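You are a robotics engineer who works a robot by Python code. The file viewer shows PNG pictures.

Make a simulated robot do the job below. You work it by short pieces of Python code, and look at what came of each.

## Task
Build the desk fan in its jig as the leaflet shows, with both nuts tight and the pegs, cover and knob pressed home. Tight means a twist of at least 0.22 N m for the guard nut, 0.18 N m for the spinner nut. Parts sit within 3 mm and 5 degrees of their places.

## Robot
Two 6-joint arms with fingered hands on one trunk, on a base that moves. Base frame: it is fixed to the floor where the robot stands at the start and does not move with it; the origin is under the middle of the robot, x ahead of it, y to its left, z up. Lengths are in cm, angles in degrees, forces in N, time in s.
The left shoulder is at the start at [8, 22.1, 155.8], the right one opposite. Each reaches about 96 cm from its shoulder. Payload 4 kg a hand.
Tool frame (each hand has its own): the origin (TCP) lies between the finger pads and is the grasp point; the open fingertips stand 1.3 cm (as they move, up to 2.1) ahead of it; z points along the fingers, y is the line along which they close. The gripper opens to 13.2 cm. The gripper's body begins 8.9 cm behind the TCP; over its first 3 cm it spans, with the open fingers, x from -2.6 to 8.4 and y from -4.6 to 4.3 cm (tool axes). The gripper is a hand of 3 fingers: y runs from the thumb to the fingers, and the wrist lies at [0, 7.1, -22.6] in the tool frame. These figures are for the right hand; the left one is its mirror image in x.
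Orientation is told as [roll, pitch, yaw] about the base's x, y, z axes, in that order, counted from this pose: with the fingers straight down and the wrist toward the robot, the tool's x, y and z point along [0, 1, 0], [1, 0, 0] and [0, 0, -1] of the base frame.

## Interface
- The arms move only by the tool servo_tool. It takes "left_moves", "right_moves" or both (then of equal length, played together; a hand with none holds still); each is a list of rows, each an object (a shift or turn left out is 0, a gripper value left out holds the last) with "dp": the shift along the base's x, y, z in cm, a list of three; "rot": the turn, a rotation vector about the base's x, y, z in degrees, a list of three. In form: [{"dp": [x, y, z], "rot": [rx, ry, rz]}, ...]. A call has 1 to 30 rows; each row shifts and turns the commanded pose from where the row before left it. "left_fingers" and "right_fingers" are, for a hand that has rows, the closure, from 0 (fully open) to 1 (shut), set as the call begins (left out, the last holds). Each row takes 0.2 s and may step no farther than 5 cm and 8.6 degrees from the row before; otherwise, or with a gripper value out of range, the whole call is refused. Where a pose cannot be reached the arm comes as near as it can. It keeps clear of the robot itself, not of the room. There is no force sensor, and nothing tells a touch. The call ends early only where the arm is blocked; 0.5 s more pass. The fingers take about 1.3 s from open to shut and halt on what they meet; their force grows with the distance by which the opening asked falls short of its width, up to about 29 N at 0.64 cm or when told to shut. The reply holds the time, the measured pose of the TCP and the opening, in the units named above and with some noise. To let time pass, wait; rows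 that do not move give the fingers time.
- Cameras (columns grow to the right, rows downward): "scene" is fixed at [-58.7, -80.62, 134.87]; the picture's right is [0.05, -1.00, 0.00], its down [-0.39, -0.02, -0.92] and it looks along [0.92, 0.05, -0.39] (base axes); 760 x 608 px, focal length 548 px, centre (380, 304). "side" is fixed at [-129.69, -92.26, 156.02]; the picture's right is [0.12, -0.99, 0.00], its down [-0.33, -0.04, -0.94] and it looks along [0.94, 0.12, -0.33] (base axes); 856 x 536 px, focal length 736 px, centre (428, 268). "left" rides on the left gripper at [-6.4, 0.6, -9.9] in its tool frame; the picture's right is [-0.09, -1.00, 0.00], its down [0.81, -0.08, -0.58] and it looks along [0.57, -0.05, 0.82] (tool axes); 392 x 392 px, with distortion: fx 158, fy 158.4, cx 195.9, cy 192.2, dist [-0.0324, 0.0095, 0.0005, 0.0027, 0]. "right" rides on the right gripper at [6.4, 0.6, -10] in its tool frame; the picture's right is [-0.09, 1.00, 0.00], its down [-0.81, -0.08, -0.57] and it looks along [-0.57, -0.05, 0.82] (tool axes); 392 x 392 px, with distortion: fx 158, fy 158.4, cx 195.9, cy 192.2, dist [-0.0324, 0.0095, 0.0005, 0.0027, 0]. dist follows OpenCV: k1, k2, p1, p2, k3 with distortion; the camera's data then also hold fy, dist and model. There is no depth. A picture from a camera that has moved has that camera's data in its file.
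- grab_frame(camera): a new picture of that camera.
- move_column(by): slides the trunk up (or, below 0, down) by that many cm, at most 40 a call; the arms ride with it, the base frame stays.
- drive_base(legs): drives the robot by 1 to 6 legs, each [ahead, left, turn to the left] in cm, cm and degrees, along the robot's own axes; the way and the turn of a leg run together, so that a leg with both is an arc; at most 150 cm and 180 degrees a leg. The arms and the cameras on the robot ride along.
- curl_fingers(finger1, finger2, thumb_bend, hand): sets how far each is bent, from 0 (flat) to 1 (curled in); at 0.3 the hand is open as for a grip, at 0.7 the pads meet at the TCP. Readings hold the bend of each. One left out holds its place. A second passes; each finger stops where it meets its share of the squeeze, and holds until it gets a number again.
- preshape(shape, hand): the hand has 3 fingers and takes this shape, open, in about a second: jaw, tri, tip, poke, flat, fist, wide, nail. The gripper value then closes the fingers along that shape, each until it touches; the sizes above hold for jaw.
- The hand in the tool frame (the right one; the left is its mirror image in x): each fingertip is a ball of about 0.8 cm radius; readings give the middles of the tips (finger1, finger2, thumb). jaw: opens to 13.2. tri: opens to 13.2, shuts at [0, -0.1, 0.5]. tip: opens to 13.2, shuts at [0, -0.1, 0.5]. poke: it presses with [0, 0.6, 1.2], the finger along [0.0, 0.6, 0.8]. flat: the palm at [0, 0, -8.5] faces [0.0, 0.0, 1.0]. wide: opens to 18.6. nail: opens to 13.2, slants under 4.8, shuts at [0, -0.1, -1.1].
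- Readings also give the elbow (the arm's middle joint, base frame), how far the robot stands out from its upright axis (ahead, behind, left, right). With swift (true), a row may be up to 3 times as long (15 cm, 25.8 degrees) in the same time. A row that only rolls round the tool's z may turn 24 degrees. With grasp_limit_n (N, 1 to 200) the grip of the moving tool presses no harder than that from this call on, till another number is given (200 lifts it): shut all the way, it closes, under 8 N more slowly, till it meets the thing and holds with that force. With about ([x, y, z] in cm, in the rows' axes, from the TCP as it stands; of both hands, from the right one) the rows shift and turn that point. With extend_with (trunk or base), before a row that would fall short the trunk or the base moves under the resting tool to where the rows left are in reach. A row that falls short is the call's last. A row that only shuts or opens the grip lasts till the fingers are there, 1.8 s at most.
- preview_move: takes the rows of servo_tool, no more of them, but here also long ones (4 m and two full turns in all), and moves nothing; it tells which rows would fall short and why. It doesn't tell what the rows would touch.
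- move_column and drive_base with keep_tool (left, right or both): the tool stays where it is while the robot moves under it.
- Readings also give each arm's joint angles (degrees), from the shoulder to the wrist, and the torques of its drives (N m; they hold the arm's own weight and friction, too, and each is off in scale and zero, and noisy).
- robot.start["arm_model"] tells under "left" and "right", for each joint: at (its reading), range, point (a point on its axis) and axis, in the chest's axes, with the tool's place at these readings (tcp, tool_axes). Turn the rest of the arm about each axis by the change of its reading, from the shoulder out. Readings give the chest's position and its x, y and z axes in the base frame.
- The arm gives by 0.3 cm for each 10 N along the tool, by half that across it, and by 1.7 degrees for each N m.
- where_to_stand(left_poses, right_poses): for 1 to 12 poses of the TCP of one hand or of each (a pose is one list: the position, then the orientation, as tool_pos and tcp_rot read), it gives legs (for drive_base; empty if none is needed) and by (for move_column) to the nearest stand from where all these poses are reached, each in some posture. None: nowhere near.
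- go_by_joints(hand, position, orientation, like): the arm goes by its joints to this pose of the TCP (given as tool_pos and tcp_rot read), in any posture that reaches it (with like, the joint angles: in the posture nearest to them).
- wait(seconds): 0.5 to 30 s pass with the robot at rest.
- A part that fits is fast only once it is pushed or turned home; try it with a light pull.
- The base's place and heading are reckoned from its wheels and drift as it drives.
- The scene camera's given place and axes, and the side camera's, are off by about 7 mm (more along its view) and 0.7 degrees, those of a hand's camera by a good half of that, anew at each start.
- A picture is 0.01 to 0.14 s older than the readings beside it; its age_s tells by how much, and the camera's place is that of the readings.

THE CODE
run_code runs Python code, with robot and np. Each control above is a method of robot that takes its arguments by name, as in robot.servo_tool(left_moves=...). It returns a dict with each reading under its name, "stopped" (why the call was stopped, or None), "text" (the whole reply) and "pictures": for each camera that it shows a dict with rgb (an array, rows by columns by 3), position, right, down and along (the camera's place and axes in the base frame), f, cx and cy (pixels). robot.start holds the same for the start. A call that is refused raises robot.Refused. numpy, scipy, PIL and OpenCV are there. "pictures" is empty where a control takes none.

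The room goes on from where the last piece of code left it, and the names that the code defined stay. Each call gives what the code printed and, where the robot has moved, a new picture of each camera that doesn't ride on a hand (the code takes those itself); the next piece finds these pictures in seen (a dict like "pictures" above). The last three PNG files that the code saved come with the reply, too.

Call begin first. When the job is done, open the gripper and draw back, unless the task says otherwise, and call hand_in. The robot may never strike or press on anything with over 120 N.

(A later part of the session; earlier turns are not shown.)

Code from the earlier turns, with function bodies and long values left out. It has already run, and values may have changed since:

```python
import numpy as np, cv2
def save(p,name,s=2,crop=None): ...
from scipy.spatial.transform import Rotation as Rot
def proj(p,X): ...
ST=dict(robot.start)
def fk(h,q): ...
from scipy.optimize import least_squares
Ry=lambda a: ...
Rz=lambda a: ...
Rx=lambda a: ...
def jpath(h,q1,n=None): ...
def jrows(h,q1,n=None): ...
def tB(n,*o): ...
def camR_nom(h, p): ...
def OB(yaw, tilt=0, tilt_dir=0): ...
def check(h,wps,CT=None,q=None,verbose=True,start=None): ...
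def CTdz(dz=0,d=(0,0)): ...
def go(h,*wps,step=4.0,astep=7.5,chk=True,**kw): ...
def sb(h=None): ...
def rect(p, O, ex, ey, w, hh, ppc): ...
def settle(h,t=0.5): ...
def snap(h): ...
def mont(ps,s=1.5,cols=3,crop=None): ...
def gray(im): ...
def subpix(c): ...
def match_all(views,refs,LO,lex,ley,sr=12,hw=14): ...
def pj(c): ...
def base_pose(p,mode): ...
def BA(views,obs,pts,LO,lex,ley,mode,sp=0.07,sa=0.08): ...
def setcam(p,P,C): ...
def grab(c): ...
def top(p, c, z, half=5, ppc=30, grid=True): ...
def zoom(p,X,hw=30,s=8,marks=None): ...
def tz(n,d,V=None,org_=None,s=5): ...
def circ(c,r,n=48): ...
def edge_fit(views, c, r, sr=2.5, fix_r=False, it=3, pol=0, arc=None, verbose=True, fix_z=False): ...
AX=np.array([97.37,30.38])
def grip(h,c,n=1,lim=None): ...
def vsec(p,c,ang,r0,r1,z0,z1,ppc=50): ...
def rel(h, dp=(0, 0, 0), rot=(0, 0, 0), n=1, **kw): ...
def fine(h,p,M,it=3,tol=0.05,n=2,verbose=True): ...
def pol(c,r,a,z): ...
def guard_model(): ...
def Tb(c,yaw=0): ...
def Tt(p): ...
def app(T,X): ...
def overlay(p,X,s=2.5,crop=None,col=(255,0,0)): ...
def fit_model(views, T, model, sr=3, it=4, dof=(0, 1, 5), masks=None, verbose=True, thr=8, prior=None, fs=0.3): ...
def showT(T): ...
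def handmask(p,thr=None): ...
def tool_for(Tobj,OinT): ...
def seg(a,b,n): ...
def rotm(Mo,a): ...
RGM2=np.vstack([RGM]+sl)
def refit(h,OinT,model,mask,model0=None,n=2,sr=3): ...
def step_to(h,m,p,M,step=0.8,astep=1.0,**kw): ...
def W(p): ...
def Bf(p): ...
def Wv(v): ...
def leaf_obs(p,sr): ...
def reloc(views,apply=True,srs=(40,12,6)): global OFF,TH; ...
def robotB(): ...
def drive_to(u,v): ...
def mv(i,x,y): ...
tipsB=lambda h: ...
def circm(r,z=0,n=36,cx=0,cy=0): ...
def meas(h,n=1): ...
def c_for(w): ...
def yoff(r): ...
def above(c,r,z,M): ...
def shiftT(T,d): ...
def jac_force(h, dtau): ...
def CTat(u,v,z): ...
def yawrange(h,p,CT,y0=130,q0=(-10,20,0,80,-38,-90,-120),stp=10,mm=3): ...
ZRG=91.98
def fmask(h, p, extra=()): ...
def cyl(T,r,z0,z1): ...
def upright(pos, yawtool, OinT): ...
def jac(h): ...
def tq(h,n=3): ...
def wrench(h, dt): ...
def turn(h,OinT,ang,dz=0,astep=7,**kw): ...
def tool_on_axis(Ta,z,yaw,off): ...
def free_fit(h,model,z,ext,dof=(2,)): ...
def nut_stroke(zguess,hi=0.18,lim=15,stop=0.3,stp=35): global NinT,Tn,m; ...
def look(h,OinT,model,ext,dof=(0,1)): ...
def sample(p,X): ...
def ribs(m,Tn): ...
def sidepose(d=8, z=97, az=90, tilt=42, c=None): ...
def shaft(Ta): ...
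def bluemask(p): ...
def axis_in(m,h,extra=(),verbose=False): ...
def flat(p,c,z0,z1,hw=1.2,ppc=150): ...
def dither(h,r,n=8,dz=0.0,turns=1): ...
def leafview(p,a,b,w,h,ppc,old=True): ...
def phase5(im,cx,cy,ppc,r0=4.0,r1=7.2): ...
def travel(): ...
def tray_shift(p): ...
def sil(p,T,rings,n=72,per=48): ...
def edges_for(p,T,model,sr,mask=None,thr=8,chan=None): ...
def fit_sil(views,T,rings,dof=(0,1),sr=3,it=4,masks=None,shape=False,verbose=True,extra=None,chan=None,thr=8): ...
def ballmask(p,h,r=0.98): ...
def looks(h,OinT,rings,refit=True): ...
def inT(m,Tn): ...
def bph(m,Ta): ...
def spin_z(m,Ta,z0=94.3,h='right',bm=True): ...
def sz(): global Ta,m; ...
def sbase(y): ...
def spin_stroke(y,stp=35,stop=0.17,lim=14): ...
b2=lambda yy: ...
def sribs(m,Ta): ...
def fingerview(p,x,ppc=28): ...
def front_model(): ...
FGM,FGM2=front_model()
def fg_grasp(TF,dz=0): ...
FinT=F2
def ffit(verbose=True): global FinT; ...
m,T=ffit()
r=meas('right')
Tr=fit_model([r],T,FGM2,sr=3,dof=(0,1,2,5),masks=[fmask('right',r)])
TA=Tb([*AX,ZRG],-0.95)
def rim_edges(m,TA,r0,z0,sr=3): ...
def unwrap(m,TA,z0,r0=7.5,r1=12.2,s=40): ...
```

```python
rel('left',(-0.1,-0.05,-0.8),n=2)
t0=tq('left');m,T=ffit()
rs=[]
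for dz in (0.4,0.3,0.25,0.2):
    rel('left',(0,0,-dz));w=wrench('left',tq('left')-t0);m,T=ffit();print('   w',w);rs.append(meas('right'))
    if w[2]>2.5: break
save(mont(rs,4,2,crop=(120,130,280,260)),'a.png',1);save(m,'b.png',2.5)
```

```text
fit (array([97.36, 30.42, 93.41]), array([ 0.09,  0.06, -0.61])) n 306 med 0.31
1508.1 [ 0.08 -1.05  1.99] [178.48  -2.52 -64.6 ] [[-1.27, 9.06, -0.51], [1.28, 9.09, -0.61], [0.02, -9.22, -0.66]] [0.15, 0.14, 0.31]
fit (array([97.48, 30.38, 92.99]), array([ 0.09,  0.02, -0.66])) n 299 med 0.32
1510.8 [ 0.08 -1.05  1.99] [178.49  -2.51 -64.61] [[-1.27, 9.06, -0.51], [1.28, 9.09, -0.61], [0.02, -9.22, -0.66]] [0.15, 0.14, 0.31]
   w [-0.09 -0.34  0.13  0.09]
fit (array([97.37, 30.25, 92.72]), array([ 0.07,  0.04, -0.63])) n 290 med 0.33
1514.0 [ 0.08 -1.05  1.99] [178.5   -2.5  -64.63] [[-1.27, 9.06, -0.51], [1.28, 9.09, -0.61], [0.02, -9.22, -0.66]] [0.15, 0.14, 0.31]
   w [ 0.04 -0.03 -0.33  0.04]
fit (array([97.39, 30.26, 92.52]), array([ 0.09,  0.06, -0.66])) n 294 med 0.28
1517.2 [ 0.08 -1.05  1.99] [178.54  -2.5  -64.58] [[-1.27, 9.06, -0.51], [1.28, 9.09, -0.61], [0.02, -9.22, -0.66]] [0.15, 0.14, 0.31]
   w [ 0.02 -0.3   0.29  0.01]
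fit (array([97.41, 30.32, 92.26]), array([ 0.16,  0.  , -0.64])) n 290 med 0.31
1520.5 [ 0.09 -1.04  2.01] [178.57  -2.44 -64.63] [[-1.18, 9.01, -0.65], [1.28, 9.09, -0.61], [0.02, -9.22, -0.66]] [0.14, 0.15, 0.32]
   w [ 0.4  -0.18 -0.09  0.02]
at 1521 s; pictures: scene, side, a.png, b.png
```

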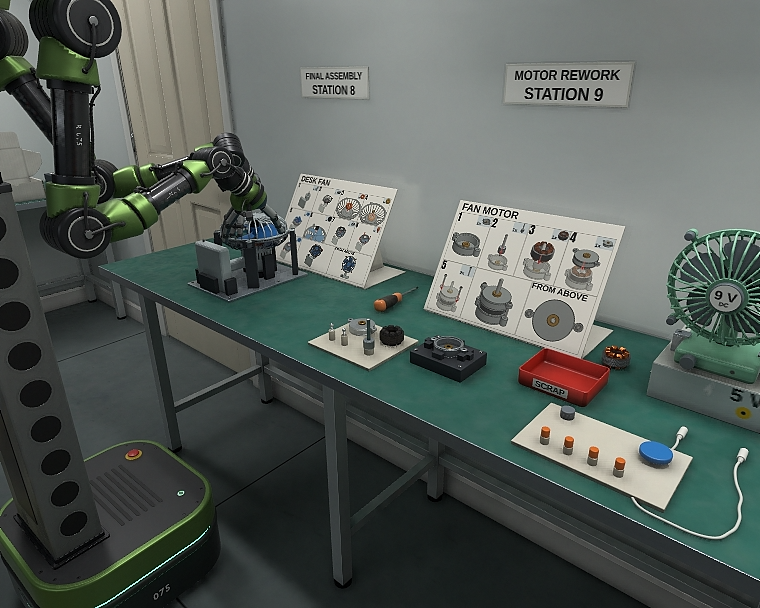

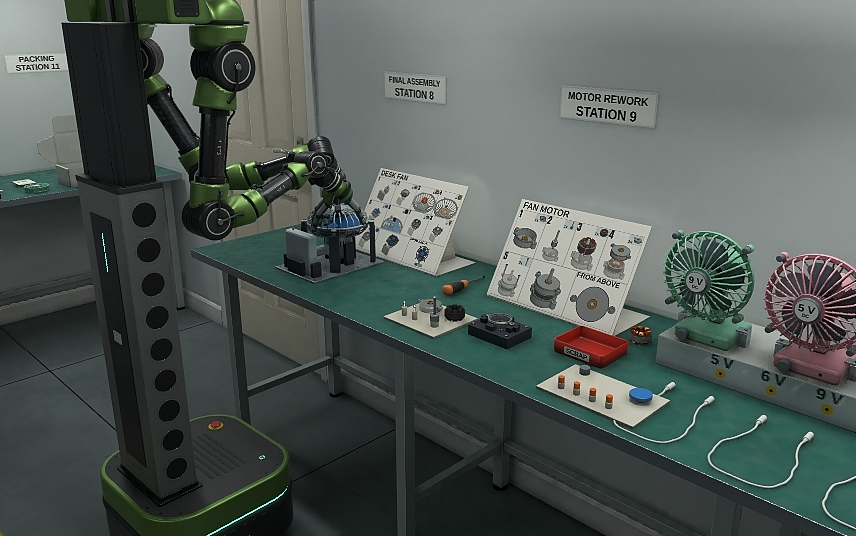

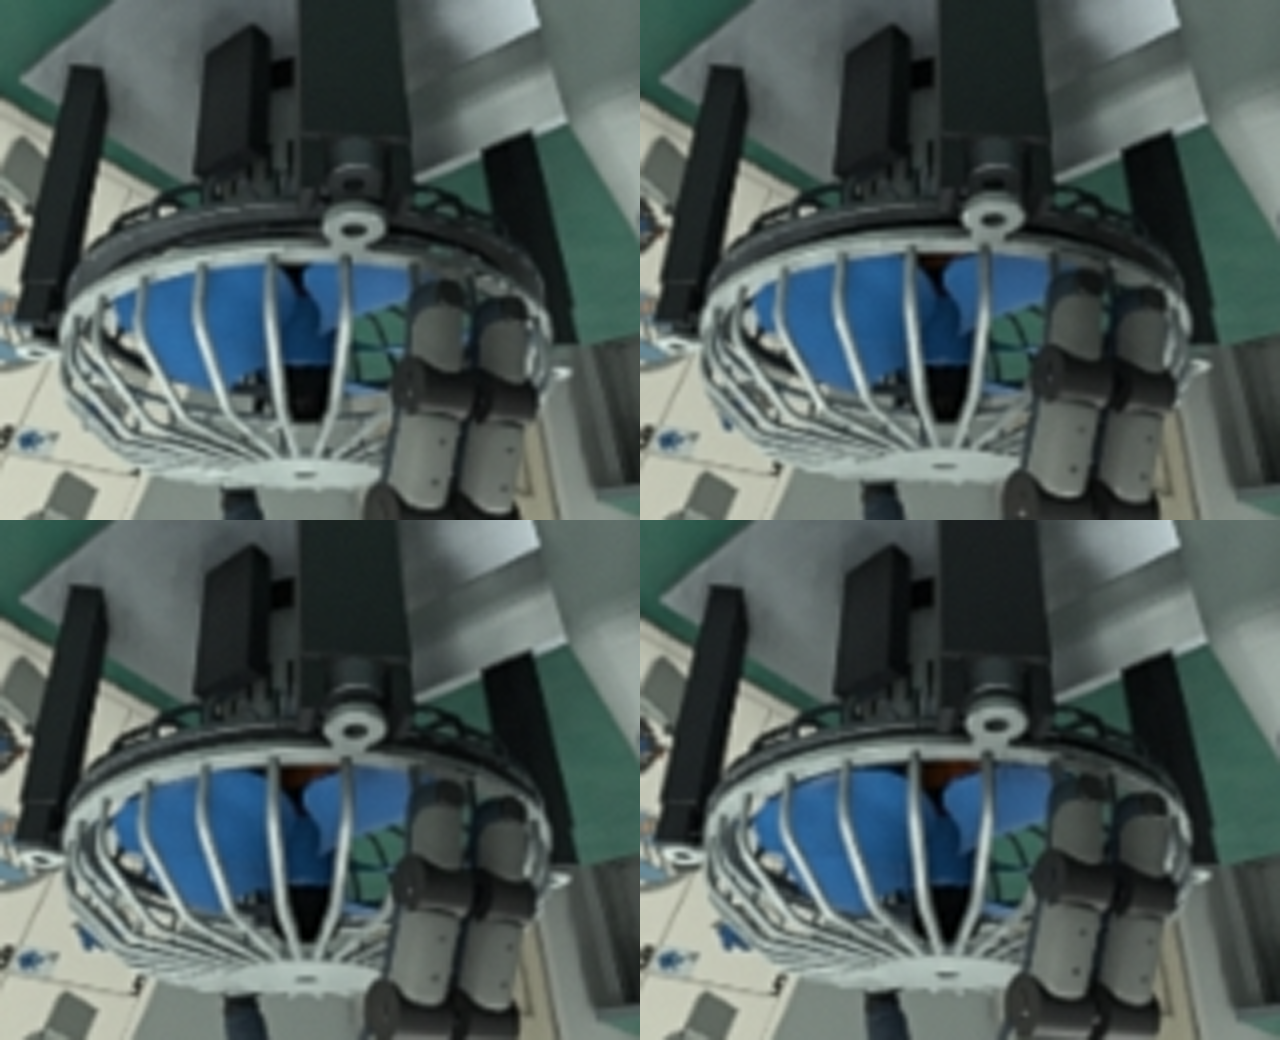

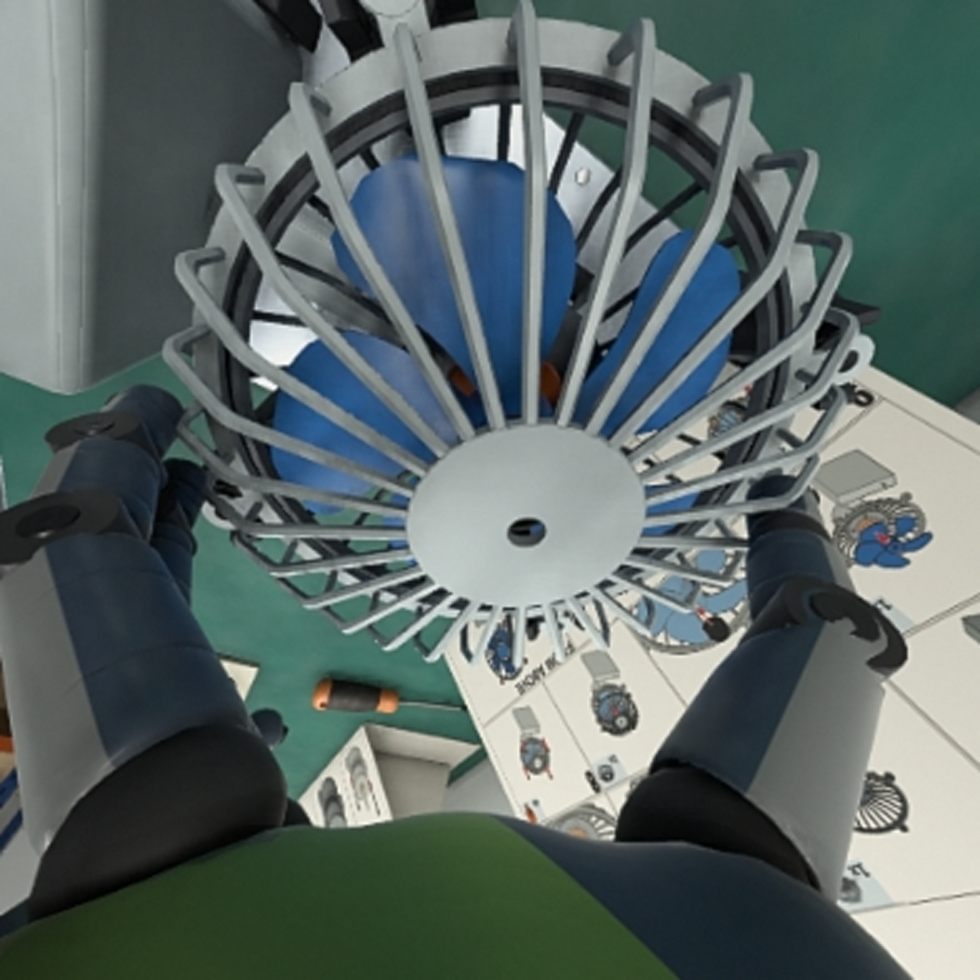

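```python
rs=[]
for dz in (0.15,0.15,0.15,0.12):
    rel('left',(0,0,-dz));w=wrench('left',tq('left')-t0);m,T=ffit();print('   w',w);rs.append(meas('right'))
    if w[2]>2.0: break
save(mont(rs,4,2,crop=(120,130,280,260)),'a.png',1);save(np.vstack([unwrap(m,T,0.35)]),'b.png',1)
```

```text
fit (array([97.42, 30.37, 92.18]), array([ 0.14, -0.02, -0.65])) n 292 med 0.29
1523.8 [ 0.09 -1.03  2.01] [178.55  -2.47 -64.63] [[-1.18, 9.01, -0.65], [1.28, 9.09, -0.61], [0.02, -9.22, -0.66]] [0.14, 0.15, 0.32]
   w [-0.05 -0.14  0.01  0.07]
fit (array([97.33, 30.29, 92.12]), array([ 0.31,  0.09, -0.77])) n 292 med 0.3
1526.8 [ 0.07 -1.04  2.02] [178.68  -2.54 -64.58] [[-1.18, 9.01, -0.65], [1.28, 9.09, -0.61], [0.02, -9.22, -0.66]] [0.14, 0.15, 0.32]
   w [ 0.3   0.19  0.16 -0.03]
fit (array([97.51, 30.32, 91.97]), array([-0.18, -0.1 , -0.92])) n 281 med 0.47
1530.2 [ 0.1  -1.29  2.04] [178.34  -2.15 -64.6 ] [[-1.25, 8.53, -0.22], [1.24, 8.54, -0.17], [0.05, -8.08, -0.16]] [0.2, 0.2, 0.32]
   w [-3.84 -1.44  2.73  0.03]
at 1531 s; pictures: scene, side, a.png, b.png
```

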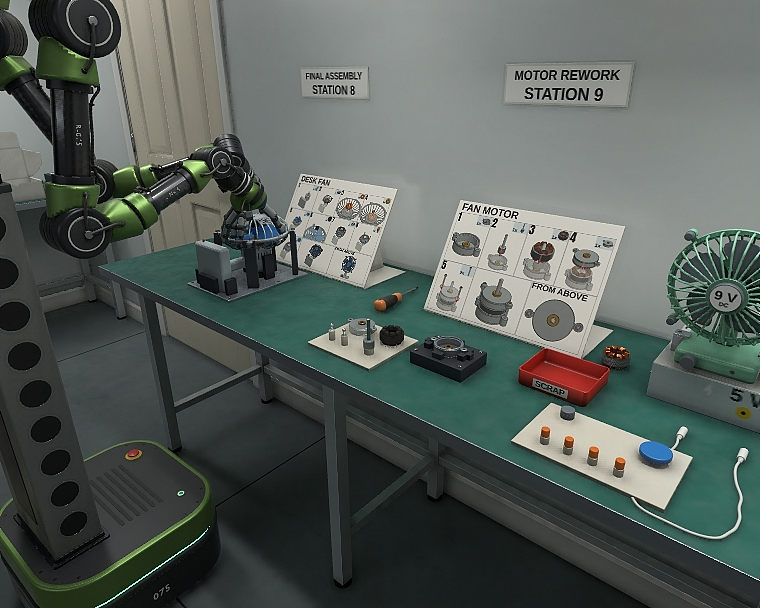

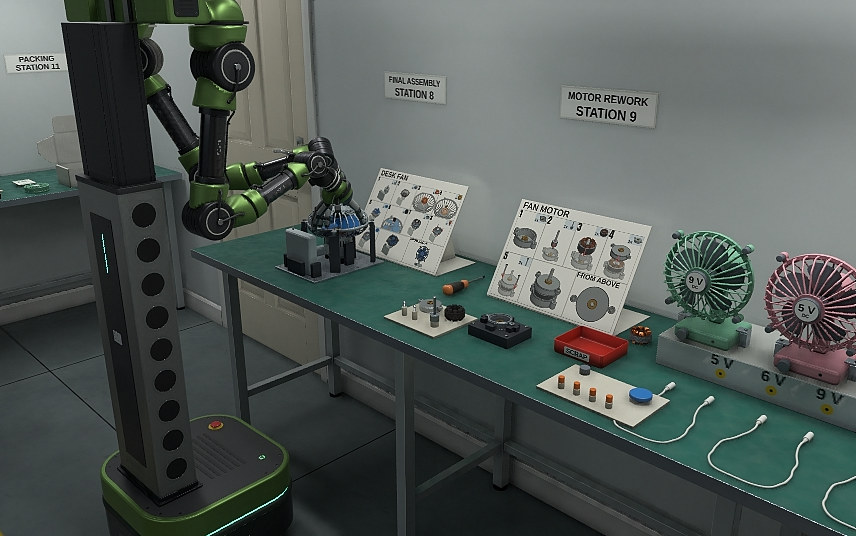

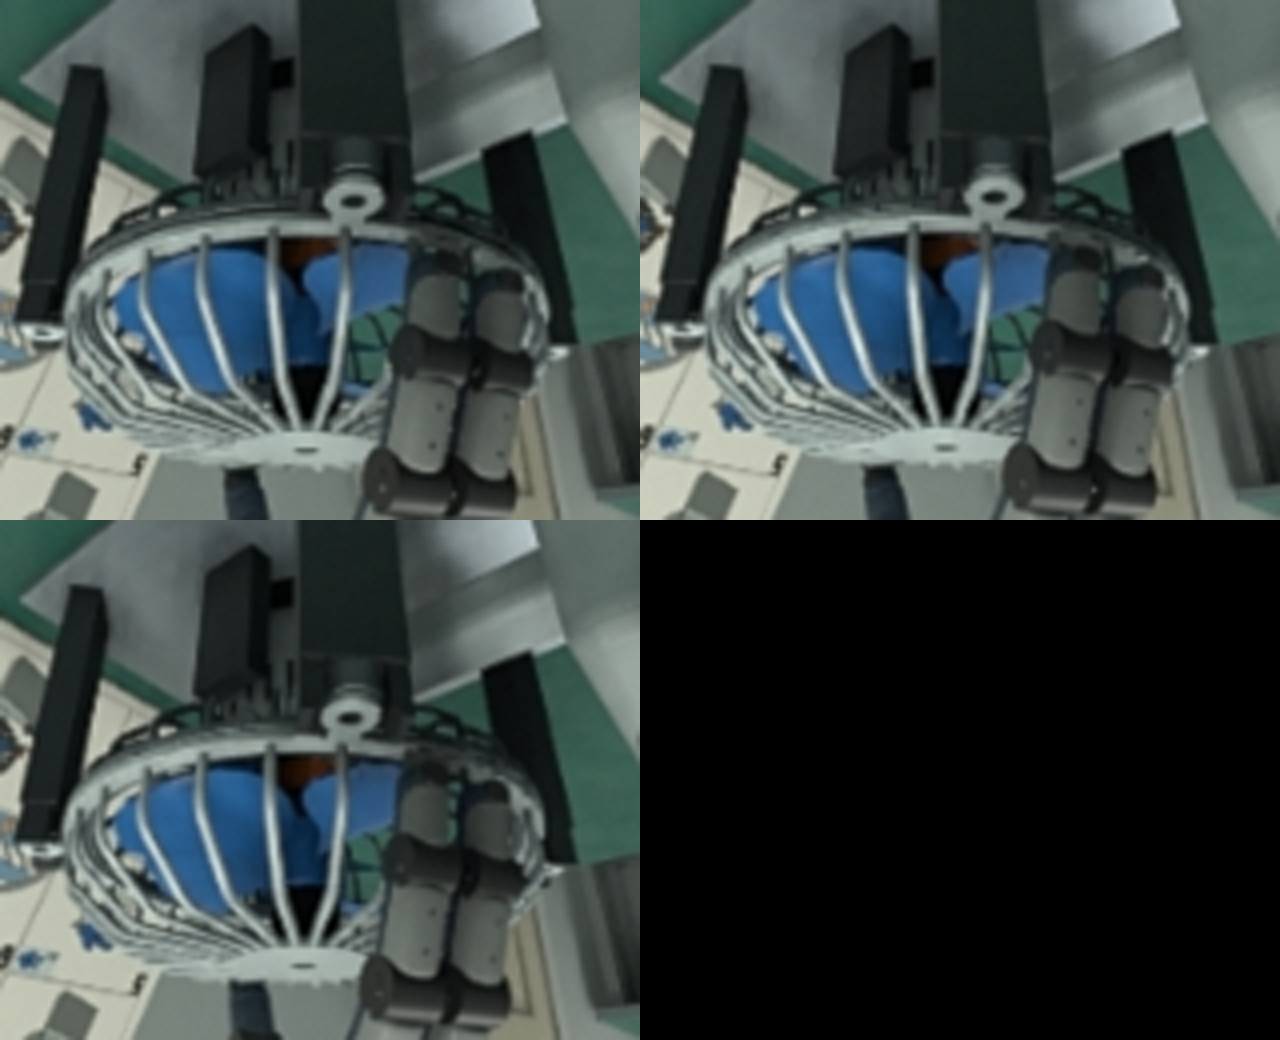

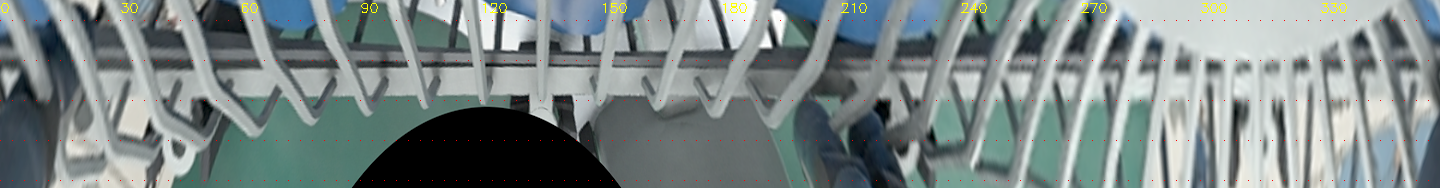

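```python
for c in (0.15,0.08,0.0):
    grip('left',c,n=3);w=wrench('left',tq('left',2)-t0);m,T=ffit();print('   w',w)
r=meas('right')
save(mont([r],5,1,crop=(120,130,280,260)),'a.png',1);save(m,'b.png',2.5)
```

```text
fit (array([97.67, 30.06, 91.85]), array([-1.93, -1.13, -0.13])) n 200 med 0.52
1533.5 [ 0.35 -1.45  2.04] [176.63  -1.15 -65.12] [[-1.23, 8.76, -0.35], [1.23, 8.63, -0.27], [-0.04, -8.69, -0.44]] [0.17, 0.18, 0.32]
   w [-7.13 -3.34  0.23  0.03]
fit (array([97.66, 30.15, 91.86]), array([-2.35, -0.5 , -0.36])) n 127 med 0.58
1537.0 [ 0.34 -1.26  1.94] [176.3   -1.8  -64.59] [[-1.25, 9.42, -0.74], [1.18, 9.39, -0.8], [-0.06, -9.5, -0.9]] [0.11, 0.11, 0.31]
   w [-2.43  0.68  1.05  0.19]
fit (array([97.44, 29.92, 91.91]), array([-2.75, -0.49, -1.91])) n 141 med 0.49
1540.1 [ 0.43 -1.06  1.87] [175.62  -1.66 -63.26] [[-1.21, 10.34, -1.25], [1.13, 10.3, -1.35], [0.03, -10.34, -1.53]] [0.01, 0.01, 0.18]
   w [-2.05 -0.48  1.61  0.15]
at 1541 s; pictures: scene, side, a.png, b.png
```

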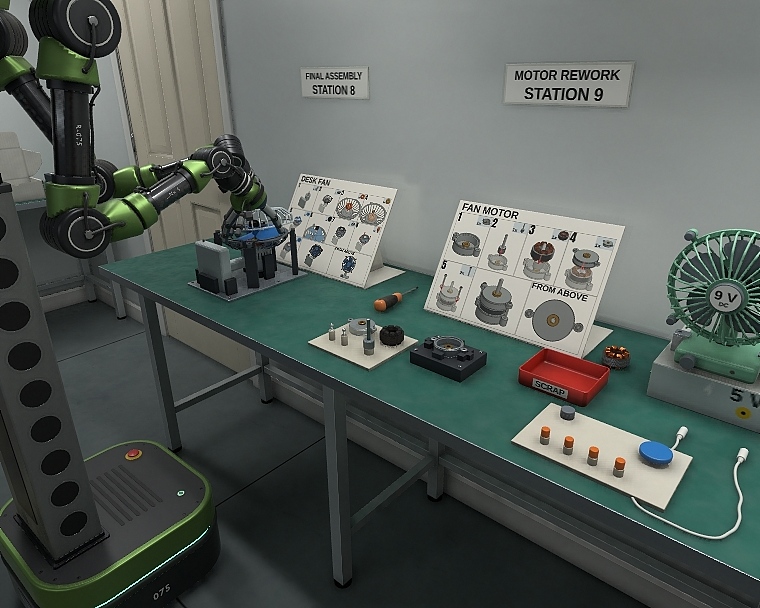

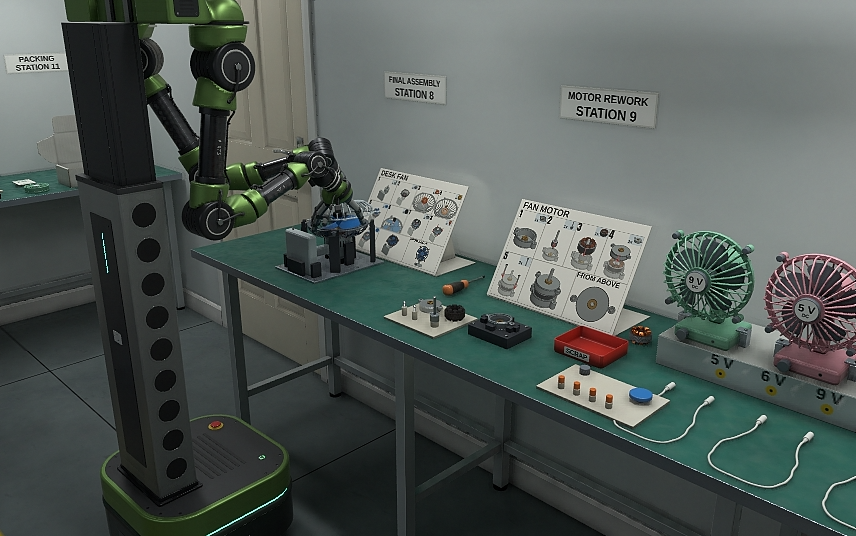

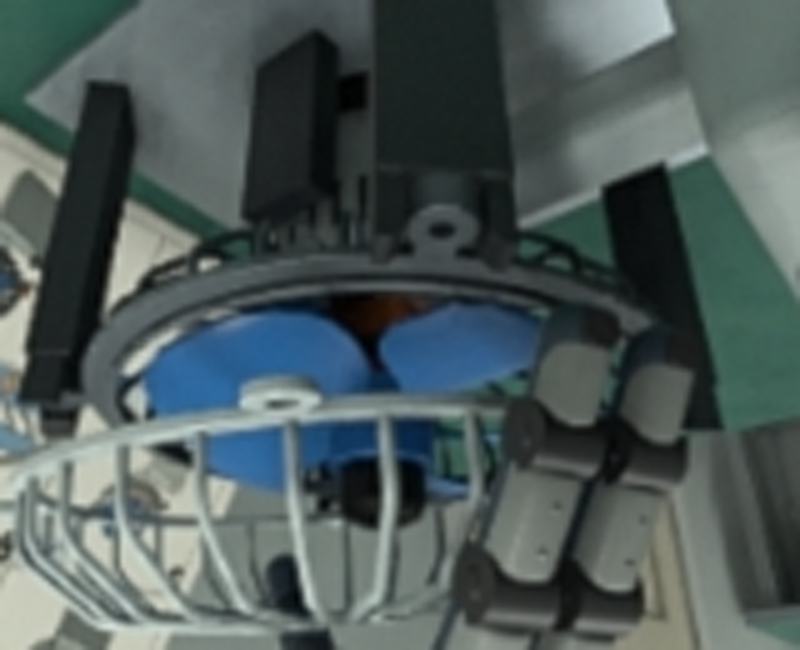

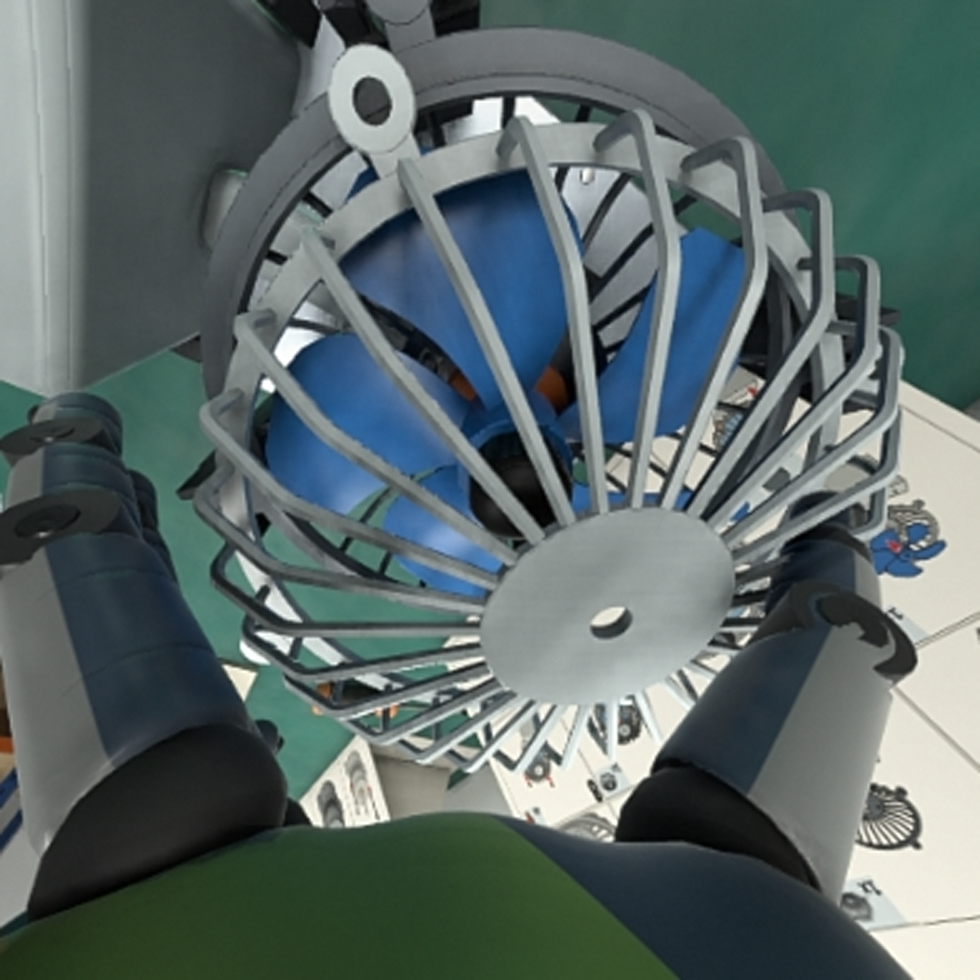

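```python
m=meas('left');r=meas('right')
def lugp(k): a=np.radians(45+90*k);return [10.95*np.cos(a),10.95*np.sin(a),0.45]
def D6(x): D=np.eye(4);D[:3,:3]=Rot.from_rotvec(x[3:],degrees=True).as_matrix();D[:3,3]=x[:3];return D
obs=[(m,[0,0,4.97],(244,248)),(m,lugp(1),(148.8,39.2)),(m,lugp(2),(102,259)),(r,lugp(2),(175.6,208.6))]
s=least_squares(lambda x:np.concatenate([proj(p,app(TA@D6(x),np.array([X])))[0]-uv for p,X,uv in obs]),np.zeros(6));print(s.fun.round(1))
T=TA@D6(s.x);print(showT(T))
T=fit_model([m],T,FGM,sr=5,it=5,dof=range(6),masks=[fmask('left',m)])
T=fit_model([m,r],T,FGM2,sr=2.5,it=5,dof=range(6),masks=[fmask('left',m),fmask('right',r)])
FinT=np.linalg.inv(Tt(m))@T;print(FinT.round(2))
tips=app(Tt(m),np.array(ST['left_fingertips']));print('tips in guard',app(np.linalg.inv(T),tips).round(2));print('tips B',[Bf(t) for t in tips])
for a in range(0,360,30): print(a,Bf(app(T,np.array([[9.5*np.cos(np.radians(a)),9.5*np.sin(np.radians(a)),0]]))[0]).round(2))
print([Bf(x).round(2) for x in app(T,np.array([lugp(k) for k in range(4)]))])
save(overlay(m,app(T,FGM2),2.5),'a.png',1);save(overlay(r,app(T,FGM2),4,crop=(80,110,300,300)),'b.png',1)
print(np.unique(np.c_[np.hypot(FGM2[:,0],FGM2[:,1]),FGM2[:,2]].round(1),axis=0).tolist())
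```

```text
[-1.1 -0.   0.3 -0.3  0.5 -0.3 -0.6  1.2]
(array([99.11, 29.21, 93.59]), array([-8.75,  5.31,  6.94]))
fit (array([99.16, 29.35, 93.88]), array([-10.68,   3.  ,   7.51])) n 115 med 0.42
fit (array([99.17, 29.36, 93.82]), array([-10.07,   3.03,   7.67])) n 444 med 0.51
[[ 0.3  -0.94 -0.16  1.63]
 [-0.95 -0.27 -0.15 -2.47]
 [ 0.1   0.2  -0.98  0.04]
 [ 0.    0.    0.    1.  ]]
tips in guard [[-13.13  -1.08  -0.19]
 [-12.41  -3.3   -0.46]
 [  6.85   3.36   2.94]]
tips B [array([86.319, 26.518, 94.523]), array([87.337, 24.409, 94.606]), array([105.558,  34.079,  95.767])]
0 [108.57  30.63  93.32]
30 [106.64  35.09  92.56]
60 [102.71  38.01  92.14]
90 [97.83 38.62 92.17]
120 [93.31 36.74 92.64]
150 [90.36 32.89 93.43]
180 [89.77 28.09 94.33]
210 [91.7  23.63 95.09]
240 [95.63 20.71 95.51]
270 [100.51  20.1   95.48]
300 [105.03  21.97  95.01]
330 [107.98  25.83  94.22]
[array([105.76,  38.02,  92.51]), array([90.43, 35.95, 93.32]), array([92.61, 20.86, 96.03]), array([107.93,  22.93,  95.21])]
[[0.4, 5.0], [3.0, 5.0], [4.7, 4.6], [5.6, 4.6], [6.5, 4.5], [9.8, 0.4], [9.9, 0.4], [10.1, 0.4], [10.2, 0.4], [10.4, 0.4], [10.6, 0.4], [10.7, 0.4], [10.8, 0.4], [10.9, 0.4], [11.0, 0.4], [11.1, 0.4], [11.2, 0.4], [11.3, 0.4], [11.6, 0.4], [11.7, 0.4], [11.8, 0.4]]
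at 1542 s; pictures: scene, side, a.png, b.png
```

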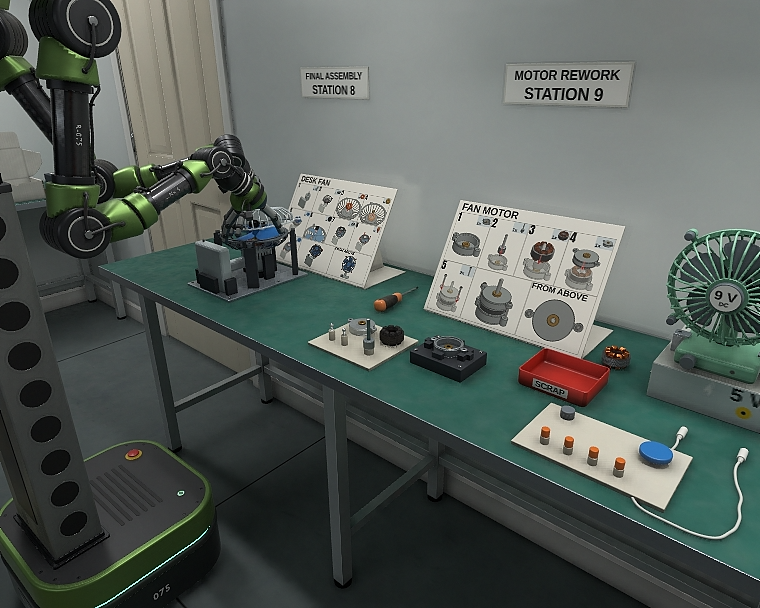

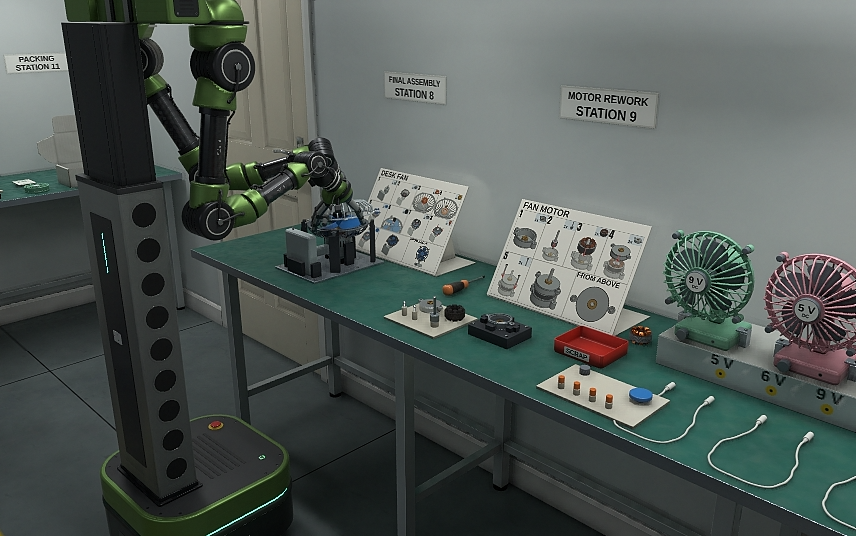

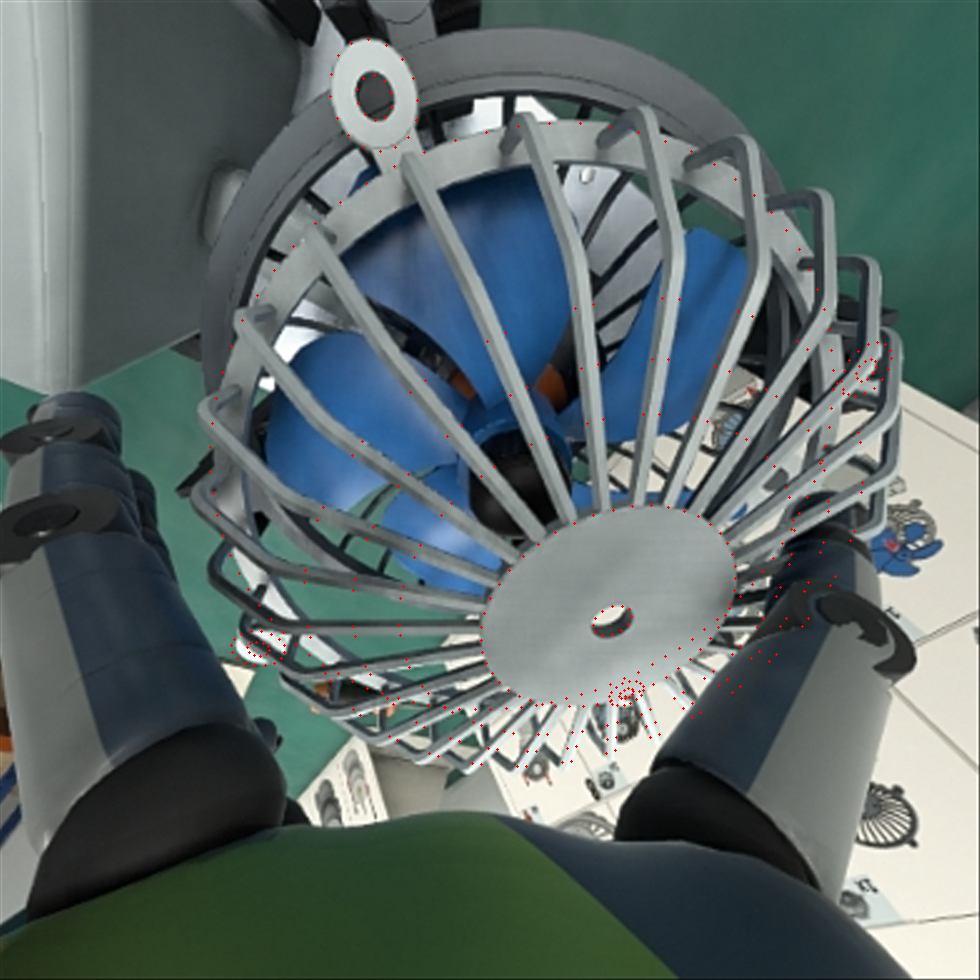

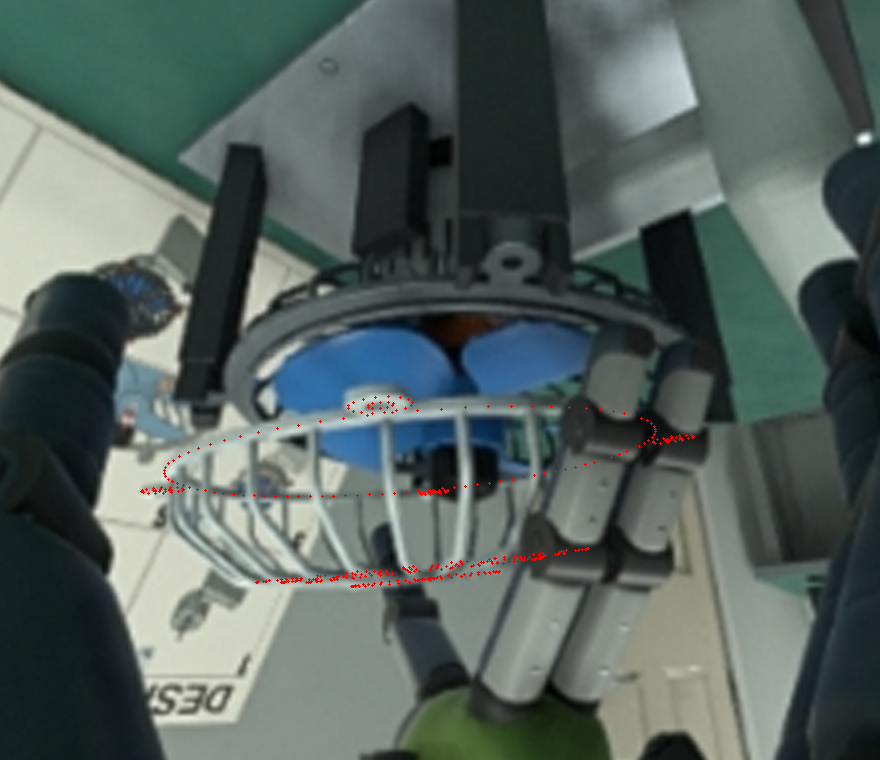

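```python
def ffit2(sr=5):
    global FinT,T,m,r
    m=meas('left');r=meas('right');mk=[fmask('left',m),fmask('right',r)]
    best=None
    for T0 in (T,Tt(m)@FinT,TA):
        try:
            T1=fit_model([m],T0,FGM,sr=9,it=6,dof=range(6),masks=mk[:1],verbose=False)
            T1=fit_model([m],T1,FGM2,sr=2.5,it=4,dof=range(6),masks=mk[:1],verbose=False)
        except Exception as e: continue
        sc=edge_score(m,T1,FGM2,mk[0])
        if best is None or sc>best[0]: best=(sc,T1)
    T=best[1];FinT=np.linalg.inv(Tt(m))@T
    tips=app(Tt(m),np.array(ST['left_fingertips']))
    print('guard',showT(T),'score %.1f'%best[0],'thumb in guard',app(np.linalg.inv(T),tips)[2].round(2))
def edge_score(p,T,model,mk):
    g=cv2.GaussianBlur(p['rgb'].astype('f4'),(0,0),0.6);uv=proj(p,app(T,model));tg=proj(p,app(T,model[:,:3]+0.02*model[:,3:6]))-uv;nr=np.c_[tg[:,1],-tg[:,0]];nr/=np.linalg.norm(nr,axis=1)[:,None]+1e-9
    ok=(uv.min(1)>2)&(uv.max(1)<388);uv=uv[ok];nr=nr[ok];ok=~mk[uv[:,1].astype(int),uv[:,0].astype(int)];uv=uv[ok];nr=nr[ok]
    s=lambda q:cv2.remap(g,q[None,:,0].astype('f4'),q[None,:,1].astype('f4'),cv2.INTER_LINEAR)[0]
    return np.minimum(np.linalg.norm(s(uv+0.6*nr)-s(uv-0.6*nr),axis=1),60).mean()
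ffit2();ms=[]
for i in range(2):
    rel('left',(-0.4,-0.14,-0.15),n=2);w=wrench('left',tq('left',2)-t0);ffit2();print('  w',w);ms+=[overlay(m,app(T,FGM2[::2]),1.6),cv2.resize(r['rgb'][110:300,90:280],(627,627),interpolation=cv2.INTER_CUBIC)]
save(mont(ms,1,2),'a.png',1)
```

```text
guard (array([99.25, 29.41, 94.  ]), array([-10.18,   2.12,   8.28])) score 37.9 thumb in guard [6.84 3.31 2.64]
guard (array([97.22, 30.1 , 91.73]), array([ 0.51, -2.63,  0.  ])) score 19.2 thumb in guard [8.21 4.   3.39]
  w [0.3  0.44 0.41 0.03]
guard (array([97.39, 30.08, 91.61]), array([ 0.28, -0.02, -0.72])) score 21.7 thumb in guard [7.48 4.01 3.96]
  w [5.72 4.54 1.99 0.28]
at 1549 s; pictures: scene, side, a.png
```

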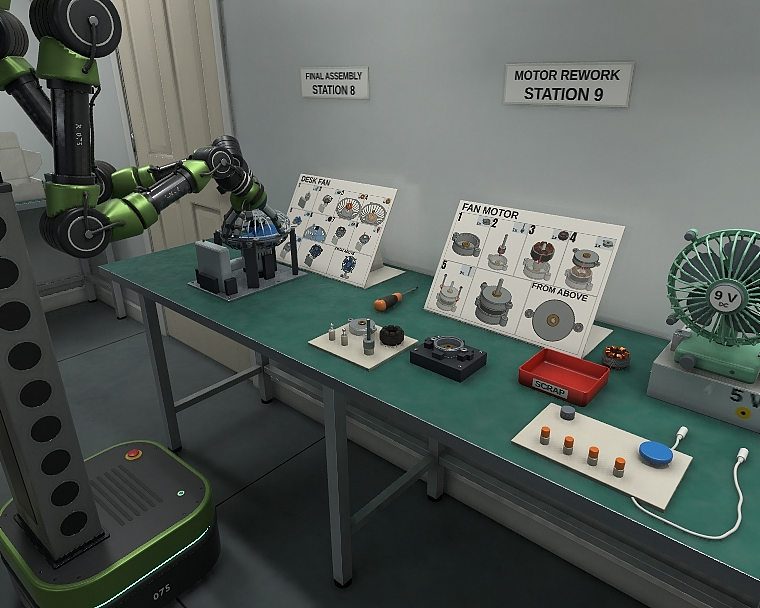

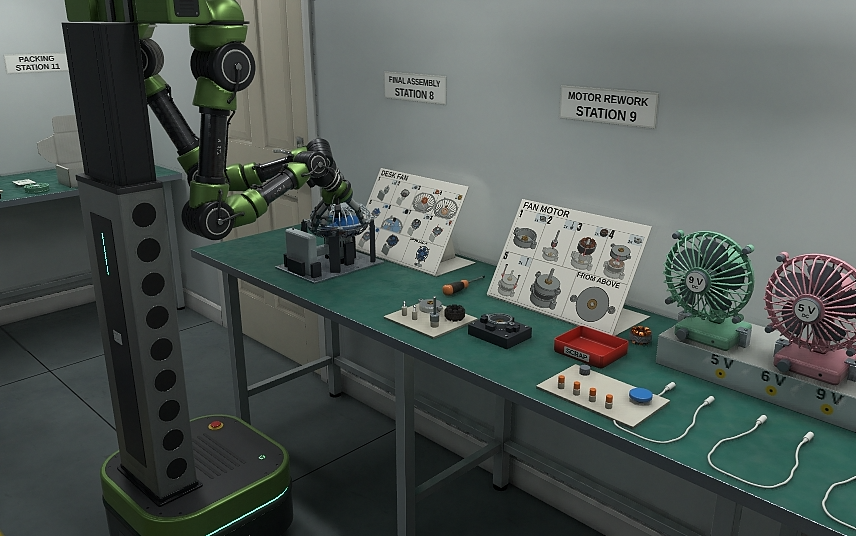

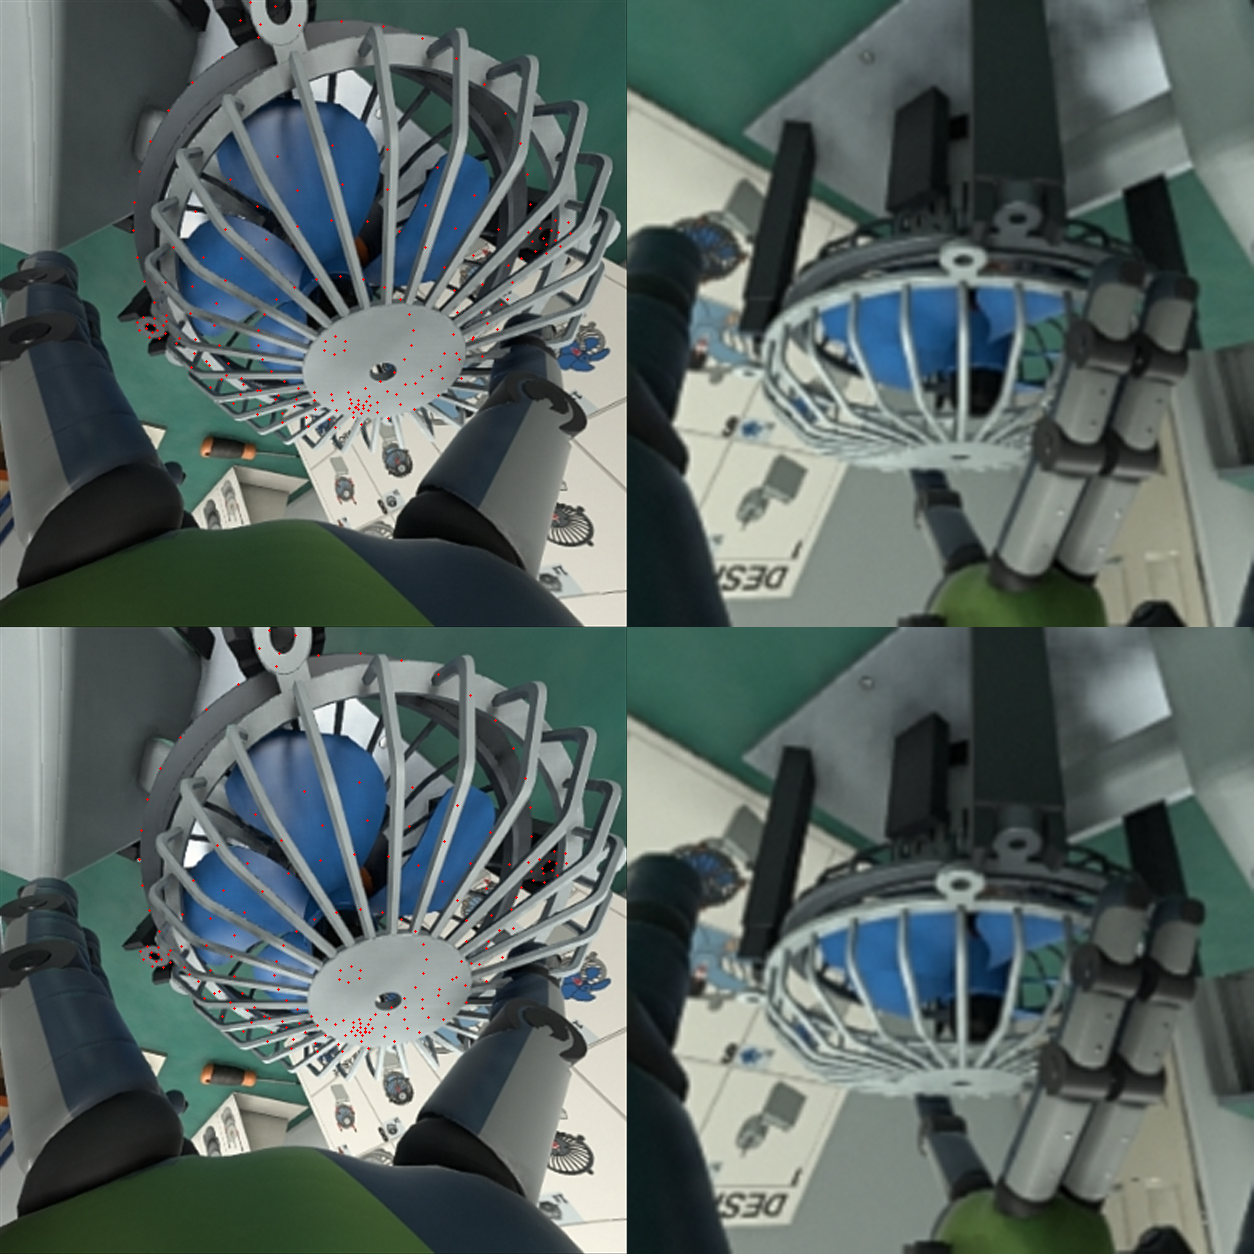

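```python
obs=[(m,[0,0,4.97],(241.9,233.1)),(m,lugp(1),(175.6,6.5)),(r,lugp(2),(190.9,187.9)),(r,lugp(3),(127.3,222.1)),(r,[0,0,4.97],(190.9,248))]
s=least_squares(lambda x:np.concatenate([proj(p,app(TA@D6(x),np.array([X])))[0]-uv for p,X,uv in obs]),np.zeros(6));print(s.fun.round(1))
T=TA@D6(s.x);print(showT(T))
T=fit_model([m],T,FGM2,sr=3,it=5,dof=range(6),masks=[fmask('left',m)])
FinT=np.linalg.inv(Tt(m))@T
rel('left',(0.28,0.12,0.1),n=2);w=wrench('left',tq('left',2)-t0);ffit2();print('  w',w)
def ringinfo():
    print('ring',[(a,round(float(np.hypot(*(X[:2]-AX))),1),round(float(X[2]),2)) for a in range(0,360,45) for X in [Bf(app(T,np.array([[9.5*np.cos(np.radians(a)),9.5*np.sin(np.radians(a)),0]]))[0])]])
    print('lugs (rad,tan,z)',[np.r_[(Rz(-(44.05+90*k))@np.r_[Bf(x)[:2]-AX,0])[:2]-[10.96,0],Bf(x)[2]-0.45].round(2) for k,x in enumerate(app(T,np.array([lugp(k) for k in range(4)])))])
ringinfo()
save(overlay(m,app(T,FGM2[::2]),2.5),'a.png',1);save(overlay(r,app(T,FGM2[::3]),5,crop=(100,120,290,280)),'b.png',1)
```

```text
[-0.4 -0.2  0.1 -0.3 -0.8  0.3 -0.8  0.2 -0.2 -0.4]
(array([98.66, 30.36, 92.76]), array([-1.46, -1.5 ,  4.3 ]))
fit (array([98.76, 30.46, 92.78]), array([-0.41, -1.83,  4.89])) n 262 med 0.41
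guard (array([98.78, 30.45, 92.78]), array([-0.44, -2.07,  4.44])) score 38.6 thumb in guard [6.78 3.15 2.7 ]
  w [2.26 1.52 1.33 0.21]
ring [(0, 10.9, 93.12), (45, 10.5, 92.97), (90, 9.6, 92.71), (135, 8.5, 92.49), (180, 8.1, 92.44), (225, 8.6, 92.59), (270, 9.6, 92.85), (315, 10.6, 93.08)]
lugs (rad,tan,z) [array([ 0.99,  0.12, 93.  ]), array([-0.98, -0.03, 92.44]), array([-1.11,  1.95, 92.56]), array([ 0.85,  2.07, 93.12])]
at 1552 s; pictures: scene, side, a.png, b.png
```

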